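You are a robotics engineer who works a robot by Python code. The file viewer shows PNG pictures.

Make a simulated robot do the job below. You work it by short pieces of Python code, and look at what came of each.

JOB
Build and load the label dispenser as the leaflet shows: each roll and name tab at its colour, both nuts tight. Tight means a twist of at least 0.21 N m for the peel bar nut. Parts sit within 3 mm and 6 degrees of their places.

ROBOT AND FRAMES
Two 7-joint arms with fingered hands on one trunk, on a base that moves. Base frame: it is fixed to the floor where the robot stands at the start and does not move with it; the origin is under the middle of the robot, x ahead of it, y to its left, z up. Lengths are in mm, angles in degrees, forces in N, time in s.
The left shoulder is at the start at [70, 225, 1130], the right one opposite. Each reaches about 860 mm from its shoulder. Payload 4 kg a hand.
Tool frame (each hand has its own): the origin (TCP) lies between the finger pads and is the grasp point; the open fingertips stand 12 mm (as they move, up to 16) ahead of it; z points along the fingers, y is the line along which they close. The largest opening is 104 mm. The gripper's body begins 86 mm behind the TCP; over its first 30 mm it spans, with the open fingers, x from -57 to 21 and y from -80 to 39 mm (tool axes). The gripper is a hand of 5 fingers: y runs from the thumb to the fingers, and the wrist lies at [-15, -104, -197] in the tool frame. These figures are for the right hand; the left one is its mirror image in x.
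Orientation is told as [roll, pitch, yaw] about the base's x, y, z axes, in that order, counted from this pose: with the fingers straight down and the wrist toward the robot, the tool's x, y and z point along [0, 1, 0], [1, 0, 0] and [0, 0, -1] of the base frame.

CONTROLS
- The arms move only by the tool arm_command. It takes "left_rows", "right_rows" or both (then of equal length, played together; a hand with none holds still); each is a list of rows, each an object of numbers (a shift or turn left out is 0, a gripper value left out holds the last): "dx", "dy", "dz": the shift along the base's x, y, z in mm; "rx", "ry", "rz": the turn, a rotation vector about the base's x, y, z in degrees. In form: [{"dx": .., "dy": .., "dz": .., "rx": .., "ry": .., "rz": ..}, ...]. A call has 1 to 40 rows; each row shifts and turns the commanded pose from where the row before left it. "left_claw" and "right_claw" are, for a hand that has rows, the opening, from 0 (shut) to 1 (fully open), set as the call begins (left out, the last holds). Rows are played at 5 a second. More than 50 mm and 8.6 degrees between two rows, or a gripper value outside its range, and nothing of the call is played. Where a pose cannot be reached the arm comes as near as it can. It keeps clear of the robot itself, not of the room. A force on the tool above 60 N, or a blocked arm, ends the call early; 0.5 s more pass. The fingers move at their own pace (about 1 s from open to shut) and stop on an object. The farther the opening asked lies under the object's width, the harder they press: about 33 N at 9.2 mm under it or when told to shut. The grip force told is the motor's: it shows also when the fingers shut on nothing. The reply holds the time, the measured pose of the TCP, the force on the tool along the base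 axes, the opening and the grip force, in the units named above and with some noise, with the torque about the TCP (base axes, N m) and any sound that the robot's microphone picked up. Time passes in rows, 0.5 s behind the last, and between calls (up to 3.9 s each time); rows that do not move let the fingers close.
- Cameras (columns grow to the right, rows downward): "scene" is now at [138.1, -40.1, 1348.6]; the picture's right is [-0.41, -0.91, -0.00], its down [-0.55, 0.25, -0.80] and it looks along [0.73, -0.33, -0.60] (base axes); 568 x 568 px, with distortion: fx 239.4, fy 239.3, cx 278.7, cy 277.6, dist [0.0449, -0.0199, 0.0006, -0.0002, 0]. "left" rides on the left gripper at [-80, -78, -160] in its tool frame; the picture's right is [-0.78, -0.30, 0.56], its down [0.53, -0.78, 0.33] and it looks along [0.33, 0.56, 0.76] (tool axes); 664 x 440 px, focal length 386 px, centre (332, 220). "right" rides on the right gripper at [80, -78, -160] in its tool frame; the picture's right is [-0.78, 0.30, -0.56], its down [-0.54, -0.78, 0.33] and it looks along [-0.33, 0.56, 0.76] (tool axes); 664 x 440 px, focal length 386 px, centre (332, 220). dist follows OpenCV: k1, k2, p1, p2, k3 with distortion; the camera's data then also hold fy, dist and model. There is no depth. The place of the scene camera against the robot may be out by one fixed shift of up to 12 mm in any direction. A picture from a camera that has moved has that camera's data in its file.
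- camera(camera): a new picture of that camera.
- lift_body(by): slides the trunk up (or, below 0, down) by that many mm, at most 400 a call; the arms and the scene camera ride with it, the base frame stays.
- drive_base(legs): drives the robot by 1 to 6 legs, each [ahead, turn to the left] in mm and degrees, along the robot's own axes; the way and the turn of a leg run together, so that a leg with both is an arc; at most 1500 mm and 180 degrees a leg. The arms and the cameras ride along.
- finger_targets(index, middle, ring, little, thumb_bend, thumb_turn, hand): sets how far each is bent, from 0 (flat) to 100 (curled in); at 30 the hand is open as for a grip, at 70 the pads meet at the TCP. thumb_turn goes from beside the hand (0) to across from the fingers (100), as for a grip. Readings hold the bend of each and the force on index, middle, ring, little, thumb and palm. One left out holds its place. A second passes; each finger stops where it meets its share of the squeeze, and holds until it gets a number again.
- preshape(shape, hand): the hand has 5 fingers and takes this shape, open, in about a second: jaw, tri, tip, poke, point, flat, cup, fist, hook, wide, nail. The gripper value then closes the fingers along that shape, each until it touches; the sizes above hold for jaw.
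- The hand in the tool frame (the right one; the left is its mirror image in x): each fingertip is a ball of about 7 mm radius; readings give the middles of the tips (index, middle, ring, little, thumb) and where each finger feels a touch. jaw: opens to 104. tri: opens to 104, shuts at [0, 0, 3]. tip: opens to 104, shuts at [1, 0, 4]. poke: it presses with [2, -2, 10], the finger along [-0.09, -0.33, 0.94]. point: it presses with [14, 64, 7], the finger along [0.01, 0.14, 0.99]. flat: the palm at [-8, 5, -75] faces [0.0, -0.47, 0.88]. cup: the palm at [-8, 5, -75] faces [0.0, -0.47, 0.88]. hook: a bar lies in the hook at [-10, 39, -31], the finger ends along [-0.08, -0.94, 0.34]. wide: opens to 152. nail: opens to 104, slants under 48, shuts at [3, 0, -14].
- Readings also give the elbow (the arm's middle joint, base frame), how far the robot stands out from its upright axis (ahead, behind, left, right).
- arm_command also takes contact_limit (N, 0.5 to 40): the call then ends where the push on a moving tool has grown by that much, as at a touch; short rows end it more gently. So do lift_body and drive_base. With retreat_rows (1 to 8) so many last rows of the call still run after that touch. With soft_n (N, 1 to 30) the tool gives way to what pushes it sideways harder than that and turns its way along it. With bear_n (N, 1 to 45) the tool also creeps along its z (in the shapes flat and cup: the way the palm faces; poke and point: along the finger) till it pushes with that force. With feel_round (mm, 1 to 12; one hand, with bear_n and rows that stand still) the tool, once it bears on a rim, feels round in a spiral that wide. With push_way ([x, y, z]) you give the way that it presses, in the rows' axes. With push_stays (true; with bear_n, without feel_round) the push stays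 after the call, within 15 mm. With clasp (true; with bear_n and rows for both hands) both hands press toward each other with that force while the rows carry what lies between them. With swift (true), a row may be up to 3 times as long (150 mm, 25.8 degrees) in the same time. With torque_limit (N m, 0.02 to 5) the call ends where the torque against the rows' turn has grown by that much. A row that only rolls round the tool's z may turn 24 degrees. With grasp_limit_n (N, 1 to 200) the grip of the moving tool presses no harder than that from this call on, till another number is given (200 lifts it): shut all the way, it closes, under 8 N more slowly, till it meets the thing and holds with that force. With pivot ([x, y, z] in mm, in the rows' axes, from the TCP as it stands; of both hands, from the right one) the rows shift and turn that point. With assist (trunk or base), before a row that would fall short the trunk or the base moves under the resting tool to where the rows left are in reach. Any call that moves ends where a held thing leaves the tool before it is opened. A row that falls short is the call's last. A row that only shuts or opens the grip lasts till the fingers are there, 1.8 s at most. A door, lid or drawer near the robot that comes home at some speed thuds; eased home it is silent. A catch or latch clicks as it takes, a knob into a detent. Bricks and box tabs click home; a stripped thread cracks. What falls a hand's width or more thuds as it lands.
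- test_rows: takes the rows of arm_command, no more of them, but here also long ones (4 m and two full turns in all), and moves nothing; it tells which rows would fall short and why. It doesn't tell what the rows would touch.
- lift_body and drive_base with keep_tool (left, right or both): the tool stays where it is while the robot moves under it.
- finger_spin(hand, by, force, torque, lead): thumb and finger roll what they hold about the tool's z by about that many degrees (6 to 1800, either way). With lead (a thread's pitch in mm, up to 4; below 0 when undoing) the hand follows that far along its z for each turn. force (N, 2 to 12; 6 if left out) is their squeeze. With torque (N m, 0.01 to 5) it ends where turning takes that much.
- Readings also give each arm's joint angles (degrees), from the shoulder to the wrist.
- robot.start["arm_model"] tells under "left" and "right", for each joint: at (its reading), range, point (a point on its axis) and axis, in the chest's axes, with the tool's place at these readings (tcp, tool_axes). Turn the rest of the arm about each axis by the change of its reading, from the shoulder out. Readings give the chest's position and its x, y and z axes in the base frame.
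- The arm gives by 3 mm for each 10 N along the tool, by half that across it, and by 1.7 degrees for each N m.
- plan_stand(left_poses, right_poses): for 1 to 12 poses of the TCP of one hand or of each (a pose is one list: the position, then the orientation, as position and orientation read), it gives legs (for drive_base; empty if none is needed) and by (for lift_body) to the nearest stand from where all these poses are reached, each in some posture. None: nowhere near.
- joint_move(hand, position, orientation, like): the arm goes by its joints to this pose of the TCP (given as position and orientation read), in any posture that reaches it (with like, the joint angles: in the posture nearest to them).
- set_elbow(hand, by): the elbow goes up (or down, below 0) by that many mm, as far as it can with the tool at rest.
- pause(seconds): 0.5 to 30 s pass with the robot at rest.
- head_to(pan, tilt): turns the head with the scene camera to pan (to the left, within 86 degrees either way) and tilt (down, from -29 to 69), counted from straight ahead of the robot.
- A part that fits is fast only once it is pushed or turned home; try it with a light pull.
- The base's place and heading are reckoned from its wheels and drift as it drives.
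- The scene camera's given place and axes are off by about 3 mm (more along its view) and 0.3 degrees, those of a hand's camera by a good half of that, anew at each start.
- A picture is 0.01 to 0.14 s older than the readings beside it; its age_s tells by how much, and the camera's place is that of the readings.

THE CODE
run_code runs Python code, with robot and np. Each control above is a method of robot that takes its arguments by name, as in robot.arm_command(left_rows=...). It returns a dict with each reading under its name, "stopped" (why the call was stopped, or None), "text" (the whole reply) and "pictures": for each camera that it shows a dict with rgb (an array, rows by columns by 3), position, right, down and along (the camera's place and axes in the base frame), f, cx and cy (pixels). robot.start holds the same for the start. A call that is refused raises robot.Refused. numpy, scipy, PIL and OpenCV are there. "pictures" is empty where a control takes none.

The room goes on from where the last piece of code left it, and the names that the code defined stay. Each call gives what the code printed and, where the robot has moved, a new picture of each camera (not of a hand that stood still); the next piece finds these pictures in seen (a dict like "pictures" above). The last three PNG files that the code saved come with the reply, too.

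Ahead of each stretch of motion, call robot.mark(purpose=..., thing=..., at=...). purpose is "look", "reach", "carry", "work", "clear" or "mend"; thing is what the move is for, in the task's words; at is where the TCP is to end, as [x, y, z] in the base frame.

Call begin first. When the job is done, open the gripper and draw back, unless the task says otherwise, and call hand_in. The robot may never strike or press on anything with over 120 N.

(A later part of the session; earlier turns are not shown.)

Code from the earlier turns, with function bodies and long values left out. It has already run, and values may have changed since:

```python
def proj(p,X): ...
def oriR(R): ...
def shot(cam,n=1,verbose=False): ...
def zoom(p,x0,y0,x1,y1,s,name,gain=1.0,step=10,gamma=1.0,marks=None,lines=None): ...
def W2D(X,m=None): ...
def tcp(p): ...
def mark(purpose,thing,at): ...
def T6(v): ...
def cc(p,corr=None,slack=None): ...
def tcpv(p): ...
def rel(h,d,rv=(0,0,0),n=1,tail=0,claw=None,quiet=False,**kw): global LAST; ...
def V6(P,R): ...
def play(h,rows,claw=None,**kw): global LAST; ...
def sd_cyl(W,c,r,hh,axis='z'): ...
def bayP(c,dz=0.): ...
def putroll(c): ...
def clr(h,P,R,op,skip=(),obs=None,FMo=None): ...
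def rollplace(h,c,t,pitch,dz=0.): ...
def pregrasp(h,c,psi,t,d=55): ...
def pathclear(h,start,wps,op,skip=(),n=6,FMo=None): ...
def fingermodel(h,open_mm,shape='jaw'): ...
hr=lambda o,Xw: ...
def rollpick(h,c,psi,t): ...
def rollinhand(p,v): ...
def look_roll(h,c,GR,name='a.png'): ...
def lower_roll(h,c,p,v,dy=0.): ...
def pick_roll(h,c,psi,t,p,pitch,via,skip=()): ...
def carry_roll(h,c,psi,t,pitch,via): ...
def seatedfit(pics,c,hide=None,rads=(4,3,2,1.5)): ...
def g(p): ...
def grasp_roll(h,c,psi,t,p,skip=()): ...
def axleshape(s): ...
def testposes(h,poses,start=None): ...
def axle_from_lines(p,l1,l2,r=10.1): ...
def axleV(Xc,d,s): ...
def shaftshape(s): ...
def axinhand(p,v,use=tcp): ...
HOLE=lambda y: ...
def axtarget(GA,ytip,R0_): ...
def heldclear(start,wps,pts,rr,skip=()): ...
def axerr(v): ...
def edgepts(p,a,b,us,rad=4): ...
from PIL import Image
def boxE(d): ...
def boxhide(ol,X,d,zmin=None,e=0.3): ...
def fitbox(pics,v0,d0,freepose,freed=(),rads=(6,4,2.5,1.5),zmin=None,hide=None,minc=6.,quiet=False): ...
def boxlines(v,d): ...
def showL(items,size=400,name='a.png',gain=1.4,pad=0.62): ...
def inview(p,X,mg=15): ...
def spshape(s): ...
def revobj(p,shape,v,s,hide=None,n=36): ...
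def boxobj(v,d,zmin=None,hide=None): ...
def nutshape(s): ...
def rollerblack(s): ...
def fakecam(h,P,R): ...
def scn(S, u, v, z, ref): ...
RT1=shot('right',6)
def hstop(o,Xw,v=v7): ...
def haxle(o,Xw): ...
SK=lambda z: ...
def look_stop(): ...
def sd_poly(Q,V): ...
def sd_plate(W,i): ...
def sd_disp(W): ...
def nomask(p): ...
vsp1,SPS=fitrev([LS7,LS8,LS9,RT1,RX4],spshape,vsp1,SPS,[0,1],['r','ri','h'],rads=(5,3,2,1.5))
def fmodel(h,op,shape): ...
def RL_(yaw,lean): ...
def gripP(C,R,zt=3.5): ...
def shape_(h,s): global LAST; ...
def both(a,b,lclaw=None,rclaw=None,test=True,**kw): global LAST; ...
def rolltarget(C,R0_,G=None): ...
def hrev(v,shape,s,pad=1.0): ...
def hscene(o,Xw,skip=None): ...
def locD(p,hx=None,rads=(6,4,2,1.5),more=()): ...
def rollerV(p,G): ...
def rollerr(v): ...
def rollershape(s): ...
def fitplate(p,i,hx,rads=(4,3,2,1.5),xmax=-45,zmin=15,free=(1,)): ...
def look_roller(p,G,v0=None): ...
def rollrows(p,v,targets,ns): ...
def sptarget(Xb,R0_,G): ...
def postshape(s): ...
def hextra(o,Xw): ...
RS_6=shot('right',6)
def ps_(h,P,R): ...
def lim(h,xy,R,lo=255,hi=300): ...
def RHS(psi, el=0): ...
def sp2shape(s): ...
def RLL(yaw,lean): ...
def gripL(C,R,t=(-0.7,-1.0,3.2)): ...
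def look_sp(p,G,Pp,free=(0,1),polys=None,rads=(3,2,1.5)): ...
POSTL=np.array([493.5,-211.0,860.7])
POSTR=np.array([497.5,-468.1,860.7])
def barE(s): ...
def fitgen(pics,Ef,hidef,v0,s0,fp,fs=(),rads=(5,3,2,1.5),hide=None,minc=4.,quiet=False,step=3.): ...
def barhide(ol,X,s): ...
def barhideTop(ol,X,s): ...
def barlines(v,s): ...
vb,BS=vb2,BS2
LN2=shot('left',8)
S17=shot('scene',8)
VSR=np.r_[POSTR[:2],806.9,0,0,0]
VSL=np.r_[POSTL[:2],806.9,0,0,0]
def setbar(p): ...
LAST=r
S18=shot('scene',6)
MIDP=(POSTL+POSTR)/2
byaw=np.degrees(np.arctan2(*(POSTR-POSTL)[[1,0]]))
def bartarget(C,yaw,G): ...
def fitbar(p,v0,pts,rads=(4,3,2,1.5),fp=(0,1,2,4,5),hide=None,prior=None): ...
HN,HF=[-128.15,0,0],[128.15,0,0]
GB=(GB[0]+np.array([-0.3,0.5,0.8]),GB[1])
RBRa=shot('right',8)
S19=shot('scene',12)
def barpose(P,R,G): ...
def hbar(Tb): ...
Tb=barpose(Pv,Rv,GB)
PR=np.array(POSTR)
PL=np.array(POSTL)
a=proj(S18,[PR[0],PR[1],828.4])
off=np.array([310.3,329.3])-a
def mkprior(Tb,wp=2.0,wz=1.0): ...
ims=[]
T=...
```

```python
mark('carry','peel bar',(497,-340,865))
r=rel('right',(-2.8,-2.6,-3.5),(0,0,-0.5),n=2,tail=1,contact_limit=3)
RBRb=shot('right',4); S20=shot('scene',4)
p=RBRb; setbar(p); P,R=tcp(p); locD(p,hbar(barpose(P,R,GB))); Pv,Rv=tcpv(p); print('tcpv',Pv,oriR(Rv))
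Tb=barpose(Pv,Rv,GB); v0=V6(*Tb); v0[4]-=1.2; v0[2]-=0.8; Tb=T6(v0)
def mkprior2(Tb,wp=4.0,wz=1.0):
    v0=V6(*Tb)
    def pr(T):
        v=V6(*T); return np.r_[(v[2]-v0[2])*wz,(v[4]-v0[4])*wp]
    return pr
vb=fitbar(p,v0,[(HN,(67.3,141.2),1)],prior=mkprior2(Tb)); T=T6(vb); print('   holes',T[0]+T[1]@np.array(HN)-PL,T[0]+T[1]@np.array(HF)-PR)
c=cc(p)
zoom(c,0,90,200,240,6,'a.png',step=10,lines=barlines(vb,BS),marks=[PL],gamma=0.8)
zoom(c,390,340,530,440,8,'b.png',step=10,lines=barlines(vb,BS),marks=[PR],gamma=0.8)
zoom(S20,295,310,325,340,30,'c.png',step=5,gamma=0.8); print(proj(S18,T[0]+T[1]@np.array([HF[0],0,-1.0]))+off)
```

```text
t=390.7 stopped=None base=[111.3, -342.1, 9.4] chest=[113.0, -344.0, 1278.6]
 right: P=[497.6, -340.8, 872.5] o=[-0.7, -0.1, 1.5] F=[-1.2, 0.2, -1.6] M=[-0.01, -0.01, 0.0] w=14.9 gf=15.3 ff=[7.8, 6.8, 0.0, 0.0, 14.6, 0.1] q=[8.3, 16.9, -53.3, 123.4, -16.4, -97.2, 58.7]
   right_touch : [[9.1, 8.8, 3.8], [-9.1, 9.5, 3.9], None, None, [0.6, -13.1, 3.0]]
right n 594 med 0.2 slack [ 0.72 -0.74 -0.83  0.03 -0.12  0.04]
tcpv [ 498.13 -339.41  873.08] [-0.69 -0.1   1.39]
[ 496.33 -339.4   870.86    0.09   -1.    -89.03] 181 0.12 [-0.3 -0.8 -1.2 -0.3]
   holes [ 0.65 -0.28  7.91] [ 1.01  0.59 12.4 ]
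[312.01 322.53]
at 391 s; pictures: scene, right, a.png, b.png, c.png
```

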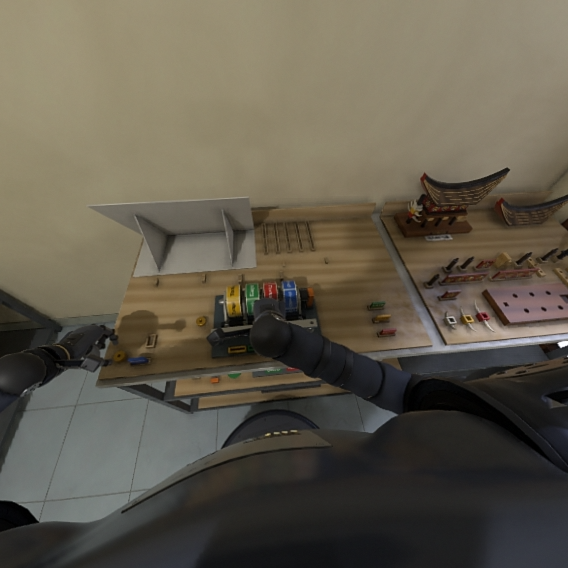

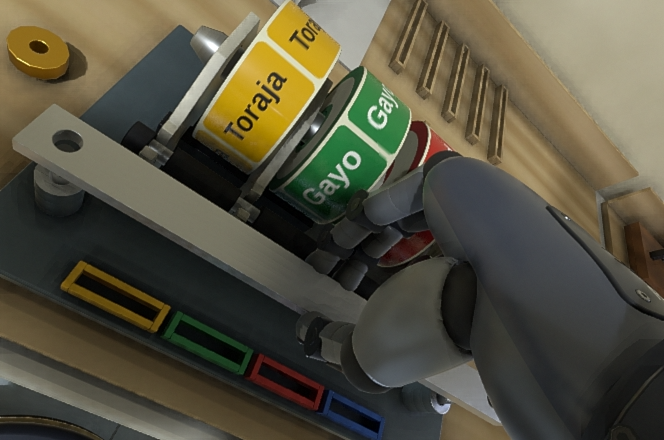

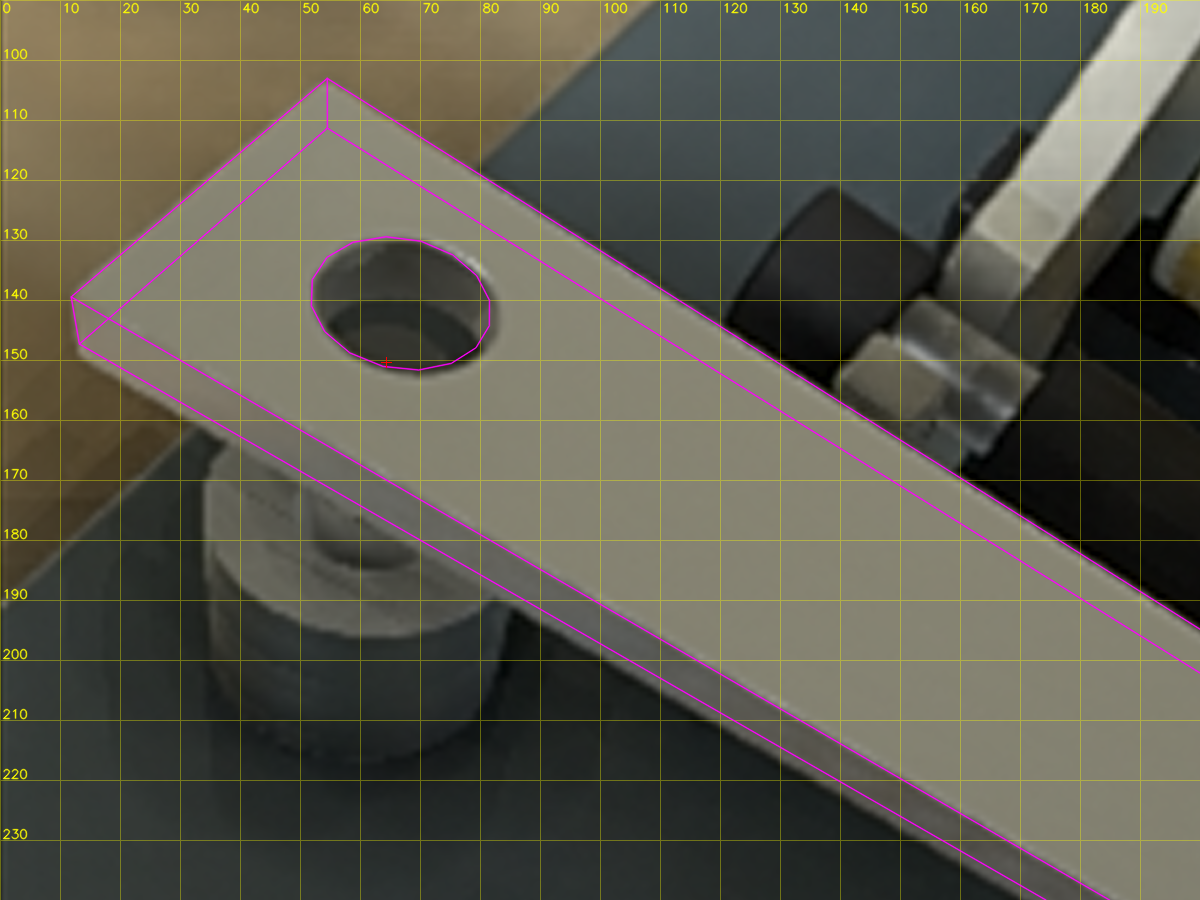

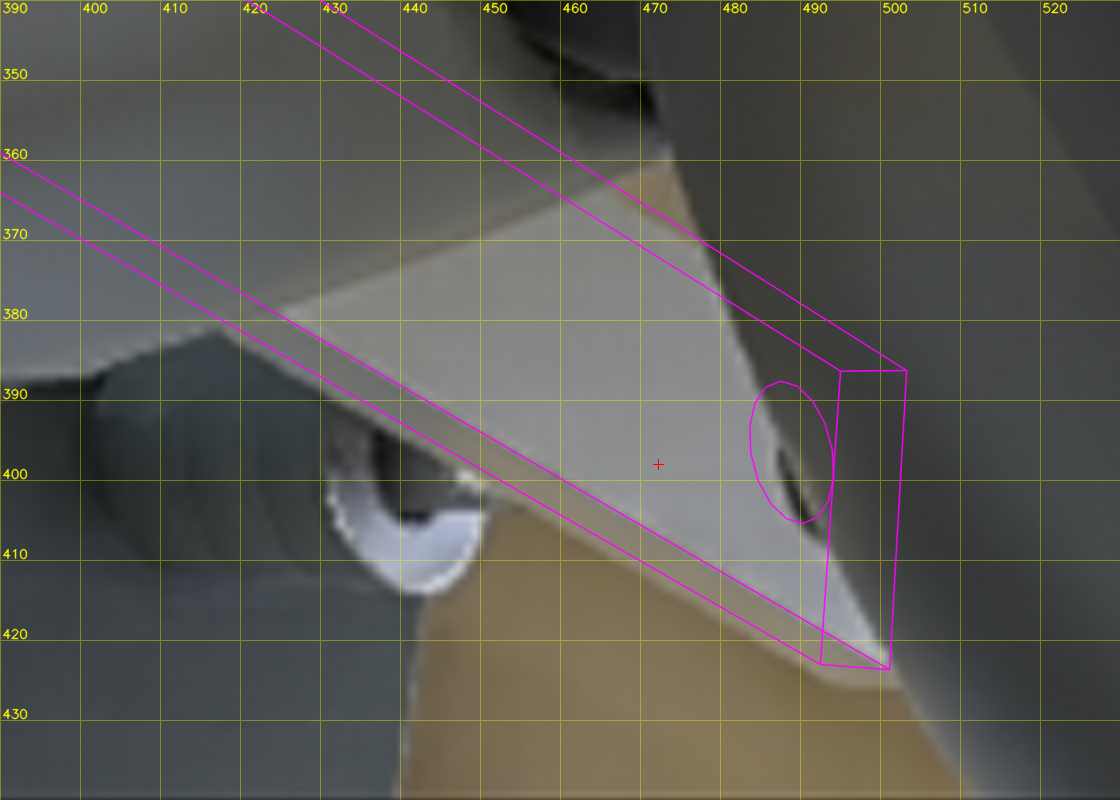

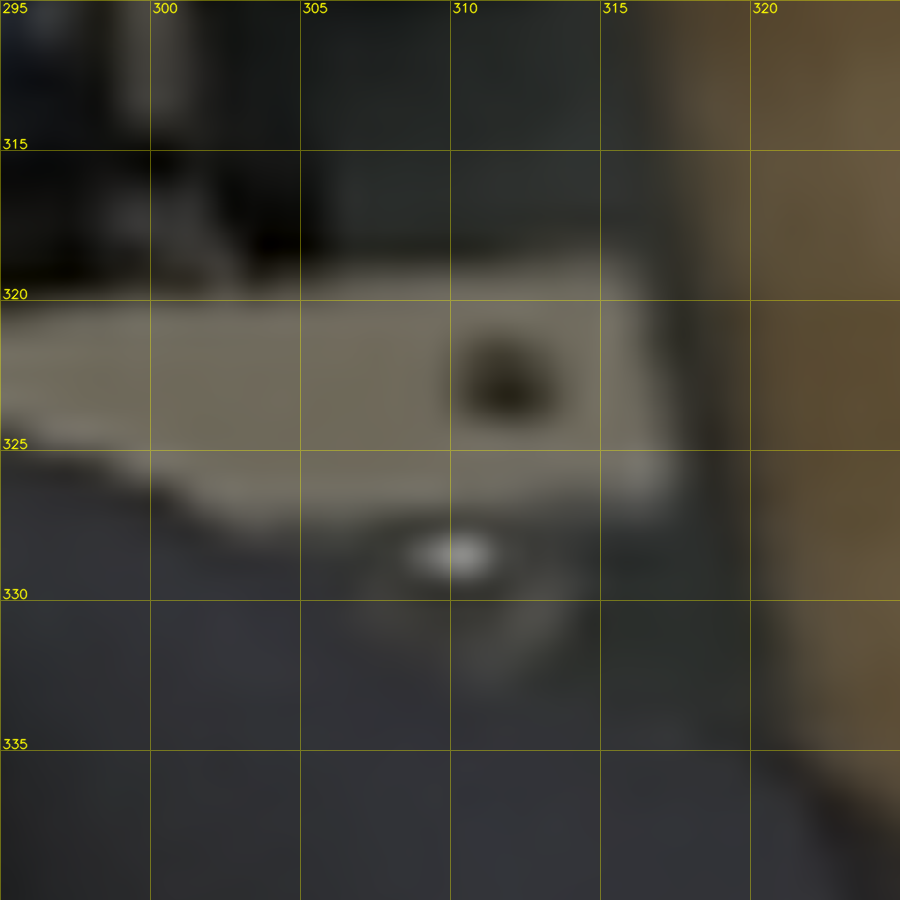

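```python
rows=[{'dx':-0.6,'dz':-2.0,'rz':-0.1}]+[{'dz':-2.5}]*3+[{'dx':0.0}]
r=play('right',rows,contact_limit=3)
RBRc=shot('right',4); S21=shot('scene',4)
p=RBRc; setbar(p); P,R=tcp(p); locD(p,hbar(barpose(P,R,GB))); Pv,Rv=tcpv(p); print('tcpv',Pv,oriR(Rv))
Tb=barpose(Pv,Rv,GB); v0=V6(*Tb); v0[4]-=1.2; v0[2]-=0.8; Tb=T6(v0)
vb=fitbar(p,v0,[(HN,(67.3,141.2),1)],prior=mkprior2(Tb,2)); T=T6(vb); print('   holes',T[0]+T[1]@np.array(HN)-PL,T[0]+T[1]@np.array(HF)-PR)
c=cc(p)
zoom(c,0,90,200,240,6,'a.png',step=10,marks=[PL],gamma=0.8)
zoom(c,390,340,530,440,8,'b.png',step=10,marks=[PR],gamma=0.8)
zoom(c,220,170,420,330,6,'c.png',step=10,gamma=0.6)
print(W2D(np.array(r['right_fingertips'])@Rv.T+Pv))
```

```text
t=392.2 stopped=None base=[111.3, -342.1, 9.4] chest=[113.2, -343.9, 1278.6]
 right: P=[497.2, -339.1, 863.3] o=[-0.7, -0.1, 0.9] F=[0.4, 0.7, -1.0] M=[0.01, 0.02, 0.04] w=14.9 gf=16.4 ff=[8.1, 7.3, 0.1, 0.1, 14.7, 0.0] q=[7.5, 17.0, -53.5, 122.1, -17.2, -95.7, 59.7]
   right_touch : [[9.0, 9.3, 3.7], [-9.2, 8.6, 3.8], None, None, [0.7, -12.7, 3.0]]
right n 581 med 0.21 slack [-0.82 -1.04 -2.5   0.02 -0.08 -0.03]
tcpv [ 497.3  -339.24  863.55] [-0.7  -0.16  0.88]
[ 495.52 -339.26  861.4     0.15   -1.07  -89.13] 180 0.12 [-1.7  0.9 -1.1 -0.3]
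   holes [ 0.08 -0.14 -1.7 ] [-0.04  0.73  3.1 ]
[[ -77.24    9.54   52.82]
 [ -76.25   -8.65   53.24]
 [ -94.75  -23.5   122.38]
 [ -95.68  -35.63  128.72]
 [-108.05    0.77   53.24]]
at 392 s; pictures: scene, right, a.png, b.png, c.png
```

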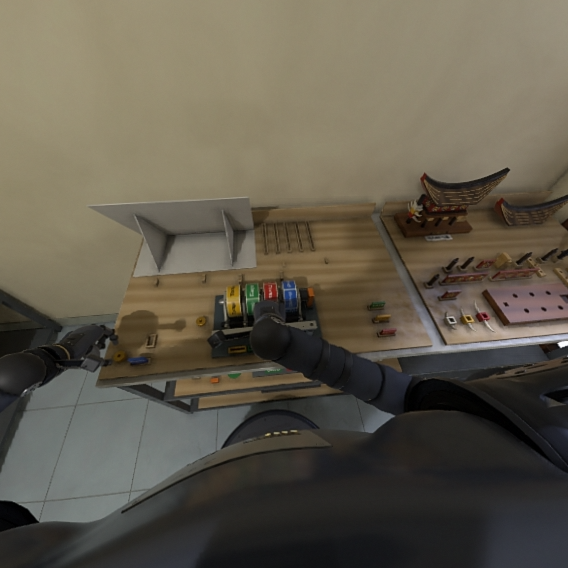

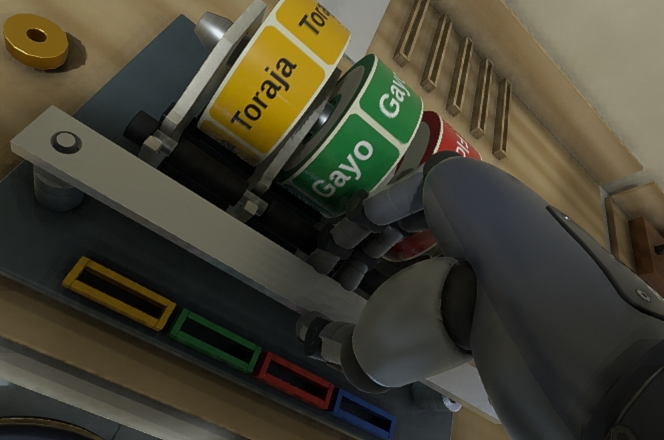

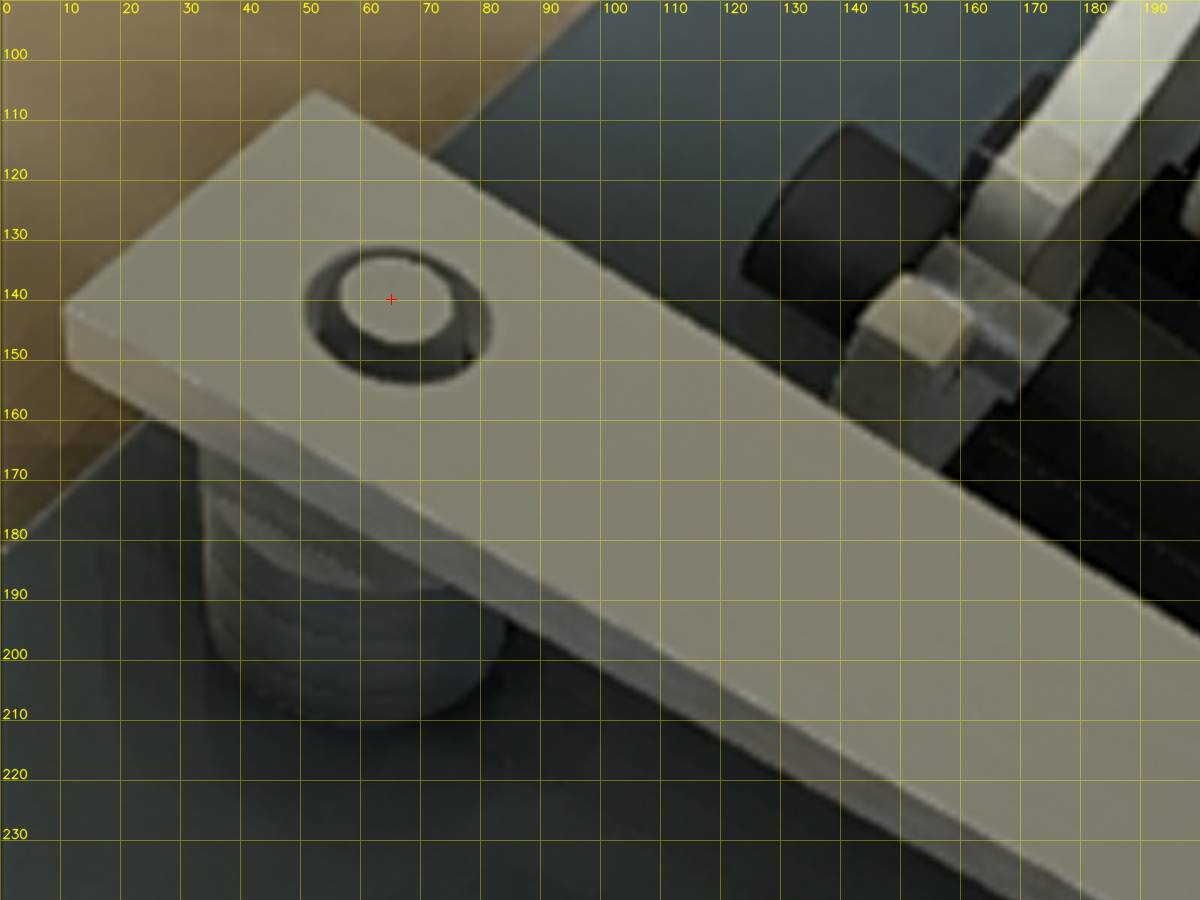

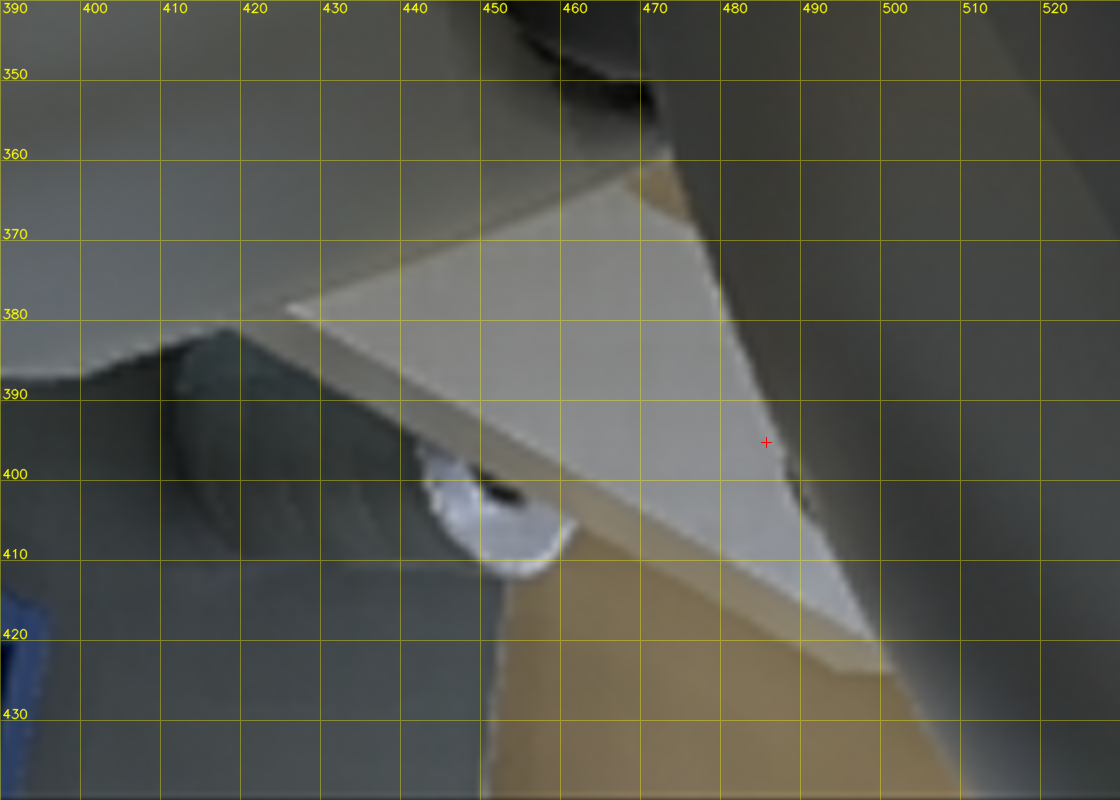

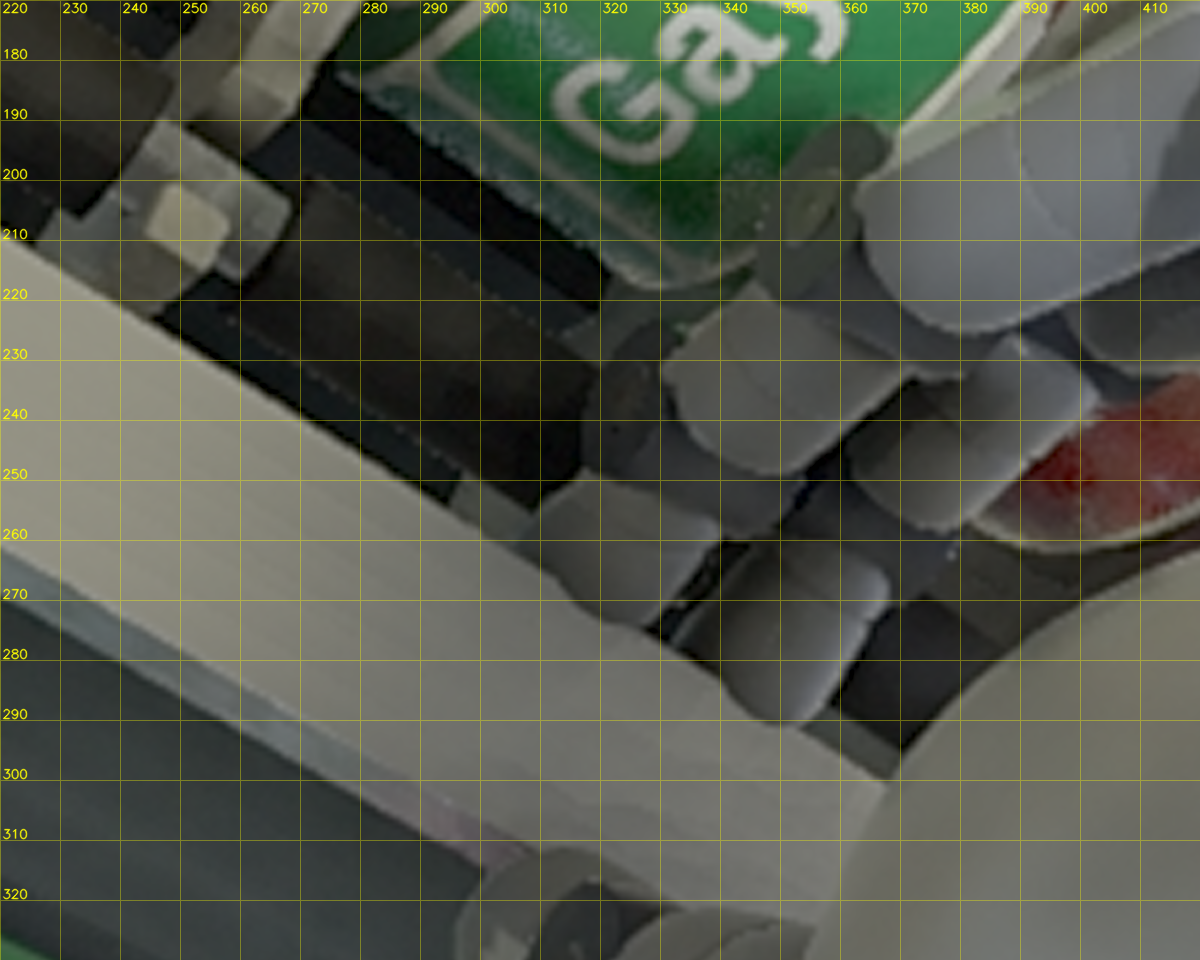

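```python
rows=[{'dz':-2.0,'rx':0.35,'rz':0.1}]*3+[{'dz':-2.0}]+[{'dx':0.0}]
r=play('right',rows,contact_limit=3)
RBRd=shot('right',4); S22=shot('scene',4)
p=RBRd; setbar(p); P,R=tcp(p); locD(p,hbar(barpose(P,R,GB))); Pv,Rv=tcpv(p); print('tcpv',Pv,oriR(Rv))
Tb=barpose(Pv,Rv,GB); v0=V6(*Tb); v0[4]-=1.2; v0[2]-=0.8; Tb=T6(v0)
vb=fitbar(p,v0,[(HN,(67.3,141.2),0.3)],prior=mkprior2(Tb,1)); T=T6(vb); print('   holes',T[0]+T[1]@np.array(HN)-PL,T[0]+T[1]@np.array(HF)-PR)
c=cc(p)
zoom(c,0,90,200,240,6,'a.png',step=10,marks=[PL],gamma=0.8)
zoom(c,390,340,530,440,8,'b.png',step=10,marks=[PR],gamma=0.8)
zoom(S22,295,310,325,340,30,'c.png',step=5,gamma=0.8)
print(W2D(np.array(r['right_fingertips'])@Rv.T+Pv)[[0,1,4]])
```

```text
t=393.6 stopped=stopped in row 4 (right hand): the force on the tool changed by as much as was asked; the commanded pose now lies on the row's line, as far along as the tool got base=[111.3, -342.1, 9.4] chest=[112.9, -343.9, 1278.5]
 right: P=[496.9, -339.1, 859.8] o=[0.0, -0.4, 1.2] F=[0.9, 0.4, -1.4] M=[0.03, -0.02, 0.0] w=15.0 gf=15.9 ff=[8.0, 8.3, 0.0, 0.0, 14.7, 0.0] q=[6.9, 17.6, -53.3, 121.9, -17.1, -94.0, 60.1]
   right_touch : [[9.3, 8.8, 3.3], [-8.3, 9.6, 4.0], None, None, [0.5, -12.8, 3.0]]
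   stopped in row 4 (right hand) : the force on the tool changed by as much as was asked; the commanded pose now lies on the row's line, as far along as the tool got
right n 571 med 0.22 slack [-0.36 -0.1  -1.08  0.05 -0.15  0.04]
tcpv [ 497.31 -339.32  859.45] [-0.03 -0.41  1.26]
[ 495.19 -339.02  857.78    0.4    -1.27  -89.27] 176 0.07 [-0.3  0.3 -0.6 -1. ]
   holes [ 0.06  0.09 -5.77] [-0.69  0.98 -0.07]
[[ -77.28    9.6    48.88]
 [ -77.88   -7.91   49.78]
 [-108.03    0.61   49.06]]
at 394 s; pictures: scene, right, a.png, b.png, c.png
```

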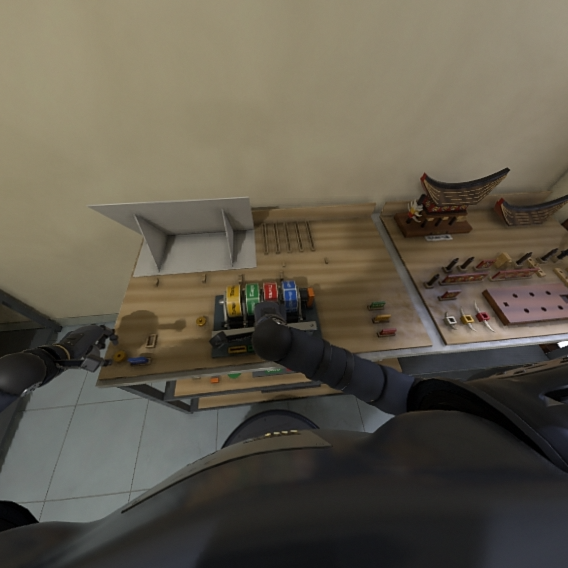

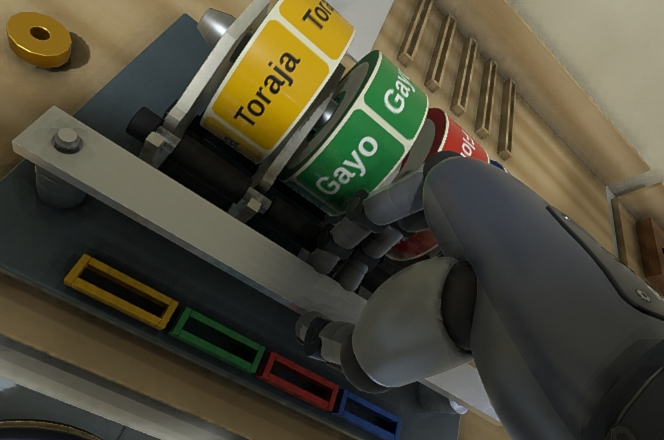

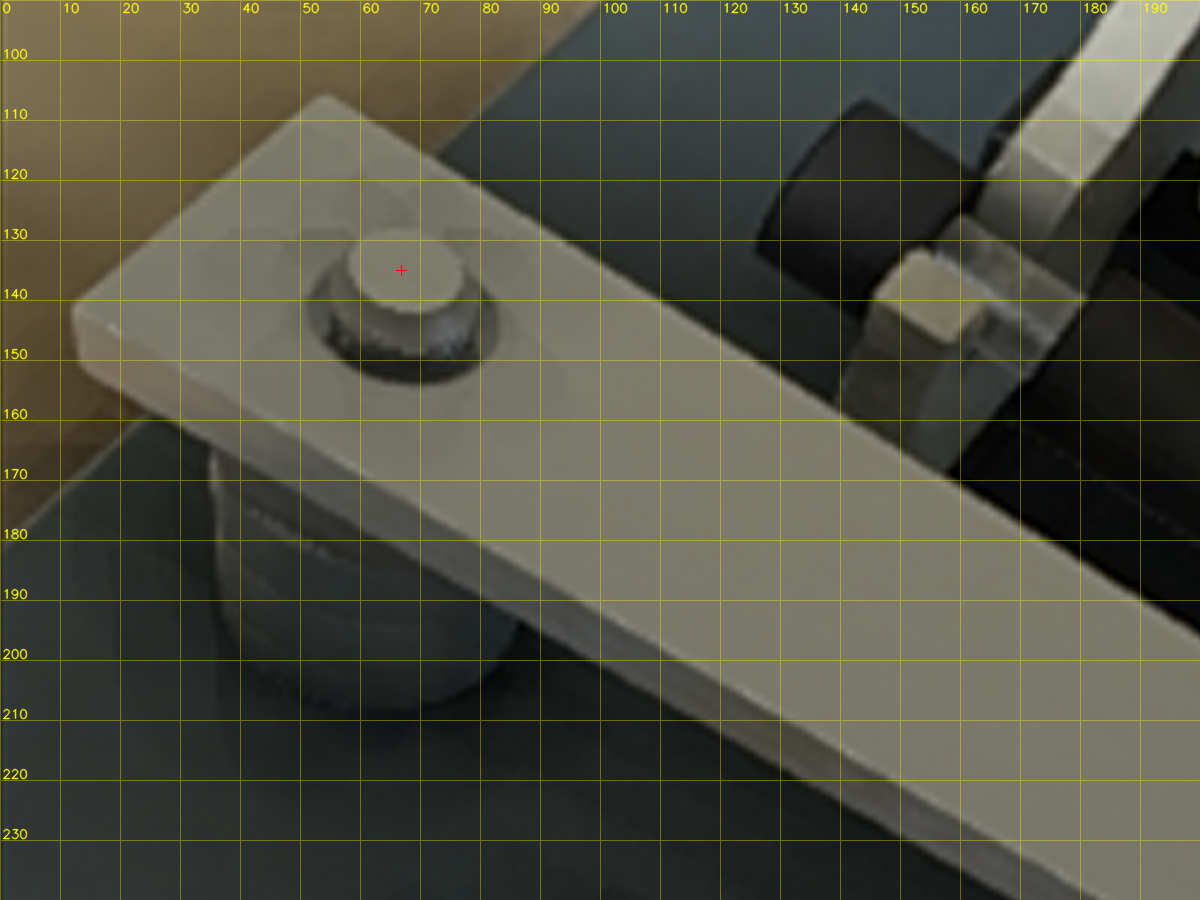

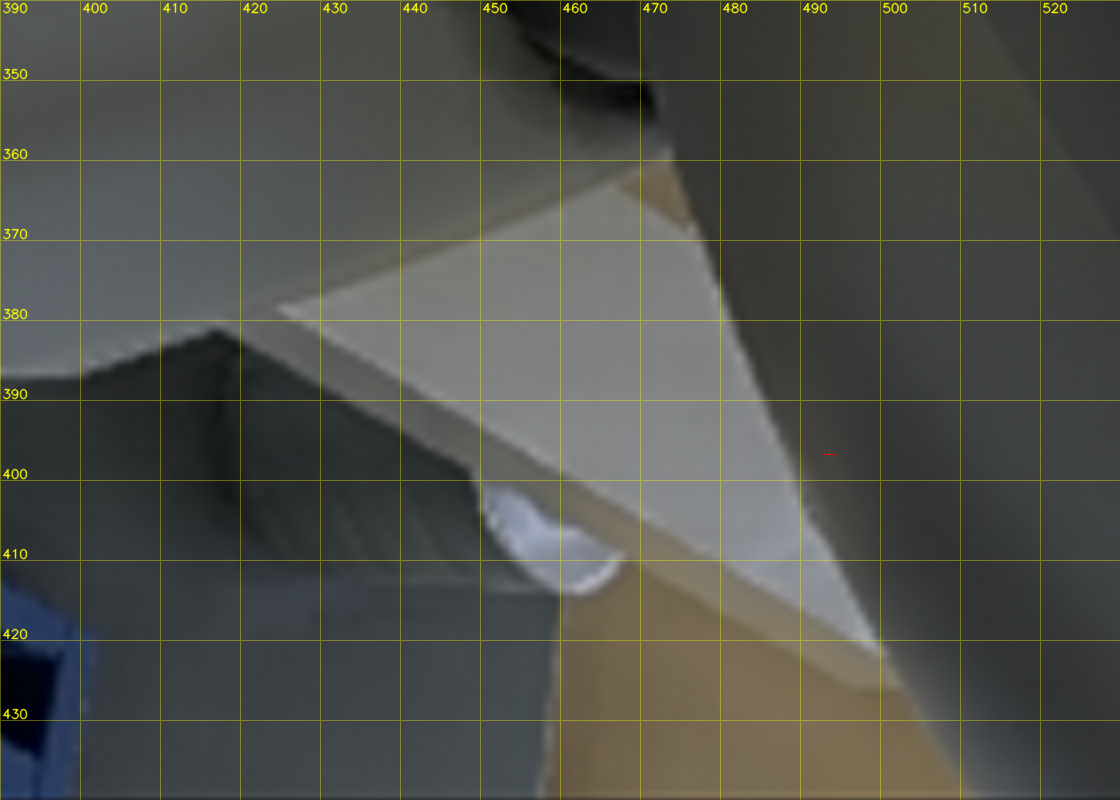

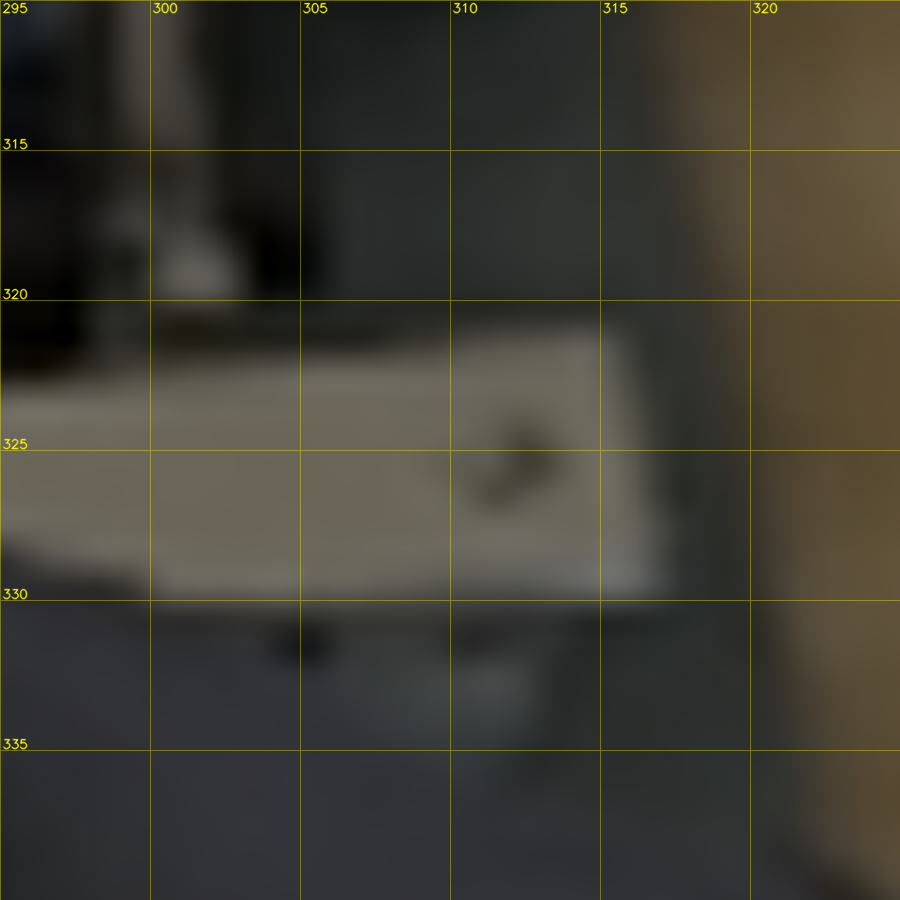

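```python
mark('clear','peel bar',(495,-339,861))
rows=[{'dx':-0.4,'dz':0.2}]*4+[{'dx':0.0}]*2
r=play('right',rows,claw=0.25)
RBRe=shot('right',4); S23=shot('scene',4)
p=RBRe; setbar(p); P,R=tcp(p)
vseat=np.r_[MIDP[0],MIDP[1],834.4,0,0,byaw]
locD(p,hbar(T6(vseat))); Pv,Rv=tcpv(p); print('tcpv',Pv,oriR(Rv))
c=cc(p)
zoom(c,0,90,200,240,6,'a.png',step=10,marks=[PL],gamma=0.8,lines=barlines(vseat,BS))
zoom(c,390,340,530,440,8,'b.png',step=10,marks=[PR],gamma=0.8,lines=barlines(vseat,BS))
```

```text
t=395.5 stopped=None base=[111.3, -342.1, 9.4] chest=[112.6, -344.0, 1279.2]
 right: P=[494.7, -339.5, 859.5] o=[0.0, -0.4, 1.2] F=[-2.5, 0.2, 1.8] M=[-0.03, -0.03, 0.0] w=23.9 gf=0.0 ff=[1.9, 2.5, 0.1, 0.1, 0.1, 0.0] q=[6.7, 17.6, -53.4, 122.2, -17.3, -94.2, 60.1]
   left_mean force : [0.12, 0.26, -0.18]
   right_mean force : [-2.53, -0.25, 0.98]
   right_touch : [[4.7, 24.0, 5.4], [-5.8, 24.3, 5.9], None, None, None]
right n 632 med 0.23 slack [ 1.15 -0.85 -0.19  0.09 -0.14 -0.03]
tcpv [ 495.23 -339.61  860.29] [ 0.03 -0.41  1.23]
at 396 s; pictures: scene, right, a.png, b.png
```

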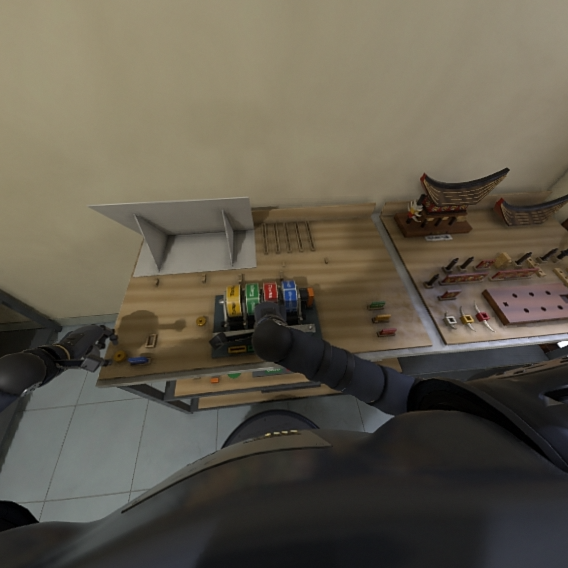

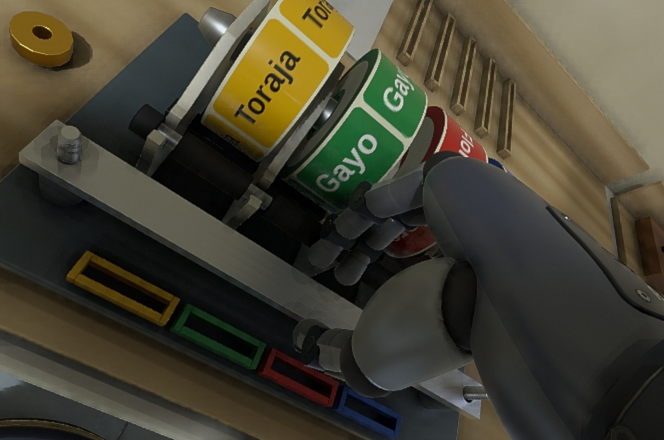

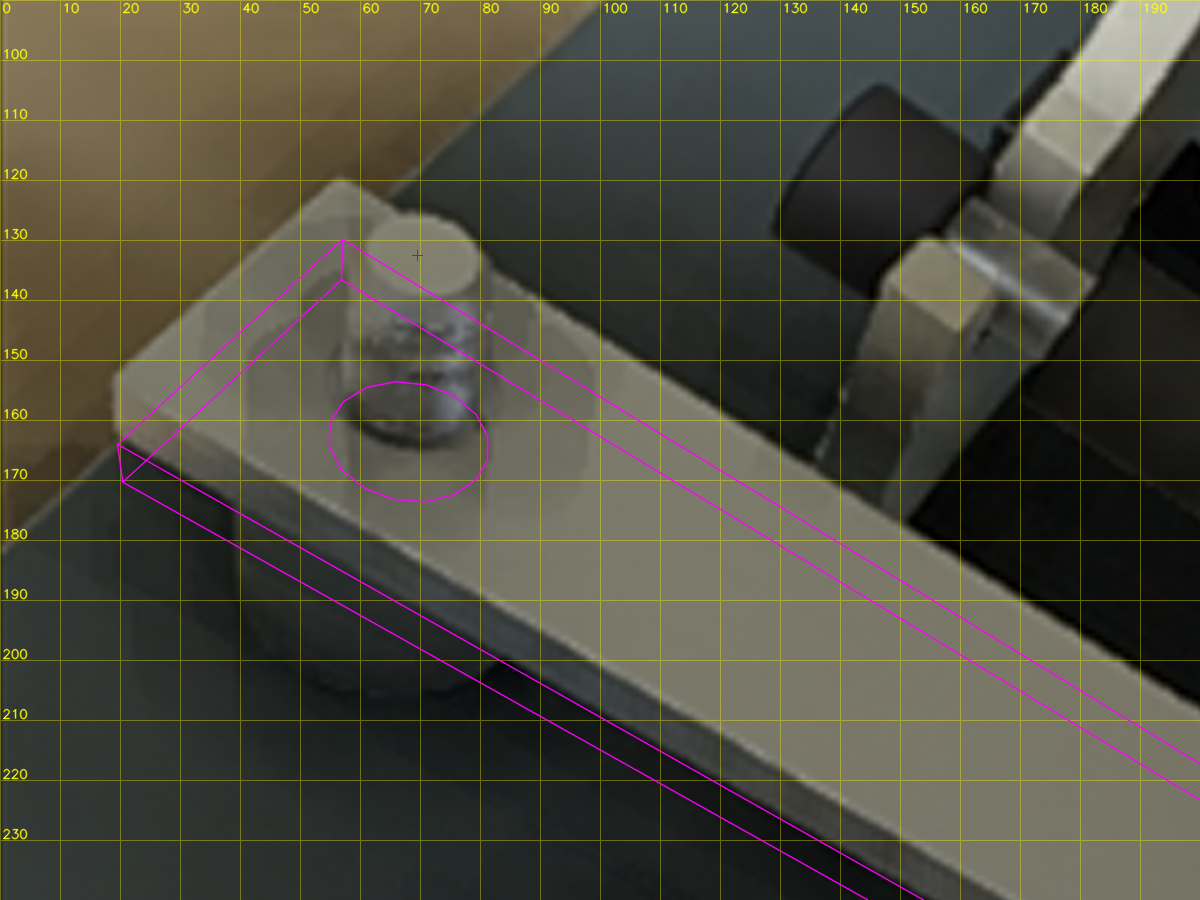

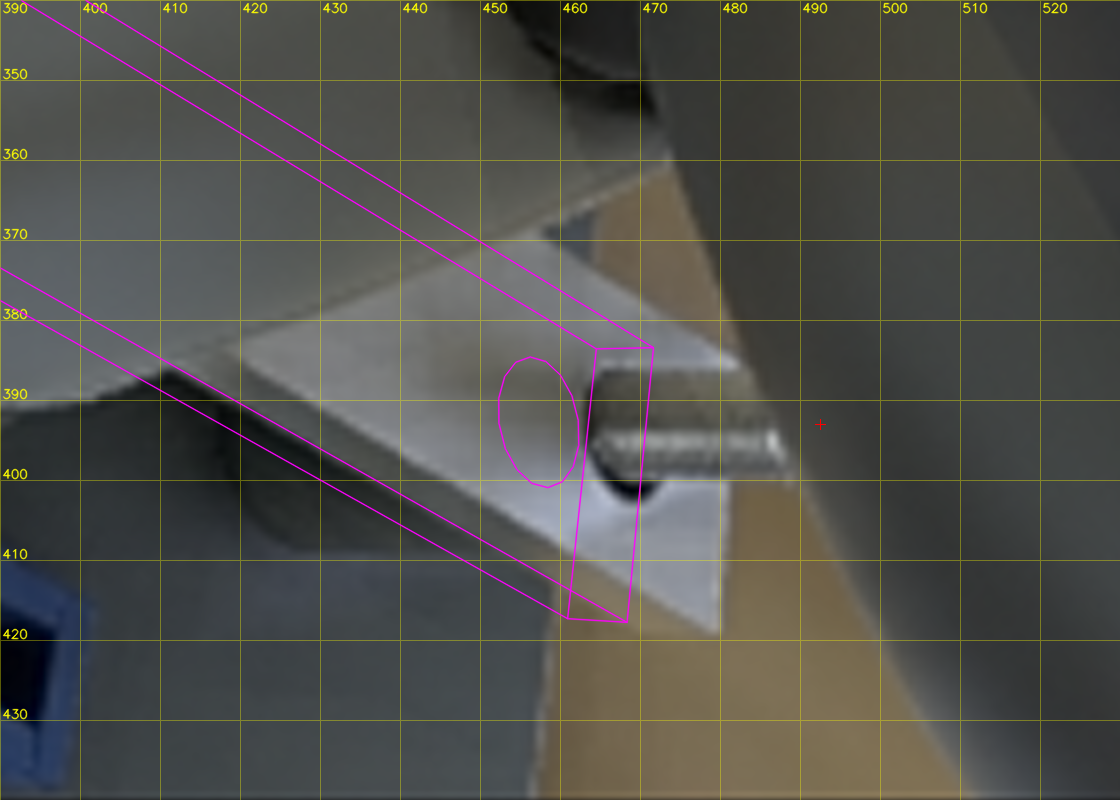

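```python
print(VSL,VSR,SPS)
v0=vseat.copy(); v0[2]+=8
vb=fitbar(RBRe,v0,[(HN,(68.5,154.5),1),(HF,(468,394),1)],fp=(0,1,2,4,5)); T=T6(vb); print('   holes',T[0]+T[1]@np.array(HN)-PL,T[0]+T[1]@np.array(HF)-PR, W2D(T[0]))
```

```text
[ 493.5 -211.   806.9    0.     0.     0. ] [ 497.5 -468.1  806.9    0.     0.     0. ] {'r': 10.03589378256907, 'ri': 4.43819432696863, 'h': 27.407119165612468}
[ 495.28 -338.85  842.75    0.     -0.43  -89.46] 220 0.11 [-0.3 -0.7  0.1 -0.2]
   holes [  0.58   0.29 -18.91] [ -1.02   1.11 -16.99] [-92.37   0.82  35.89]
at 396 s; pictures: none, as the robot has not moved
```

```python
VBAR=np.r_[495.4,-339.4,841.5,0,0,byaw]
print(tcp(RT1)[0],oriR(tcp(RT1)[1]),tcp(RS_6)[0],oriR(tcp(RS_6)[1]))
zoom(RT1,0,0,664,440,1.8,'a.png',step=50); zoom(RS_6,0,0,664,440,1.8,'b.png',step=50); zoom(LN2,0,0,664,440,1.8,'c.png',step=50)
```

```text
[ 540.02 -782.59  906.01] [-0.29 -0.01 -9.77] [ 632.15 -691.12  830.97] [11.09  0.28 -0.09]
at 396 s; pictures: a.png, b.png, c.png
```

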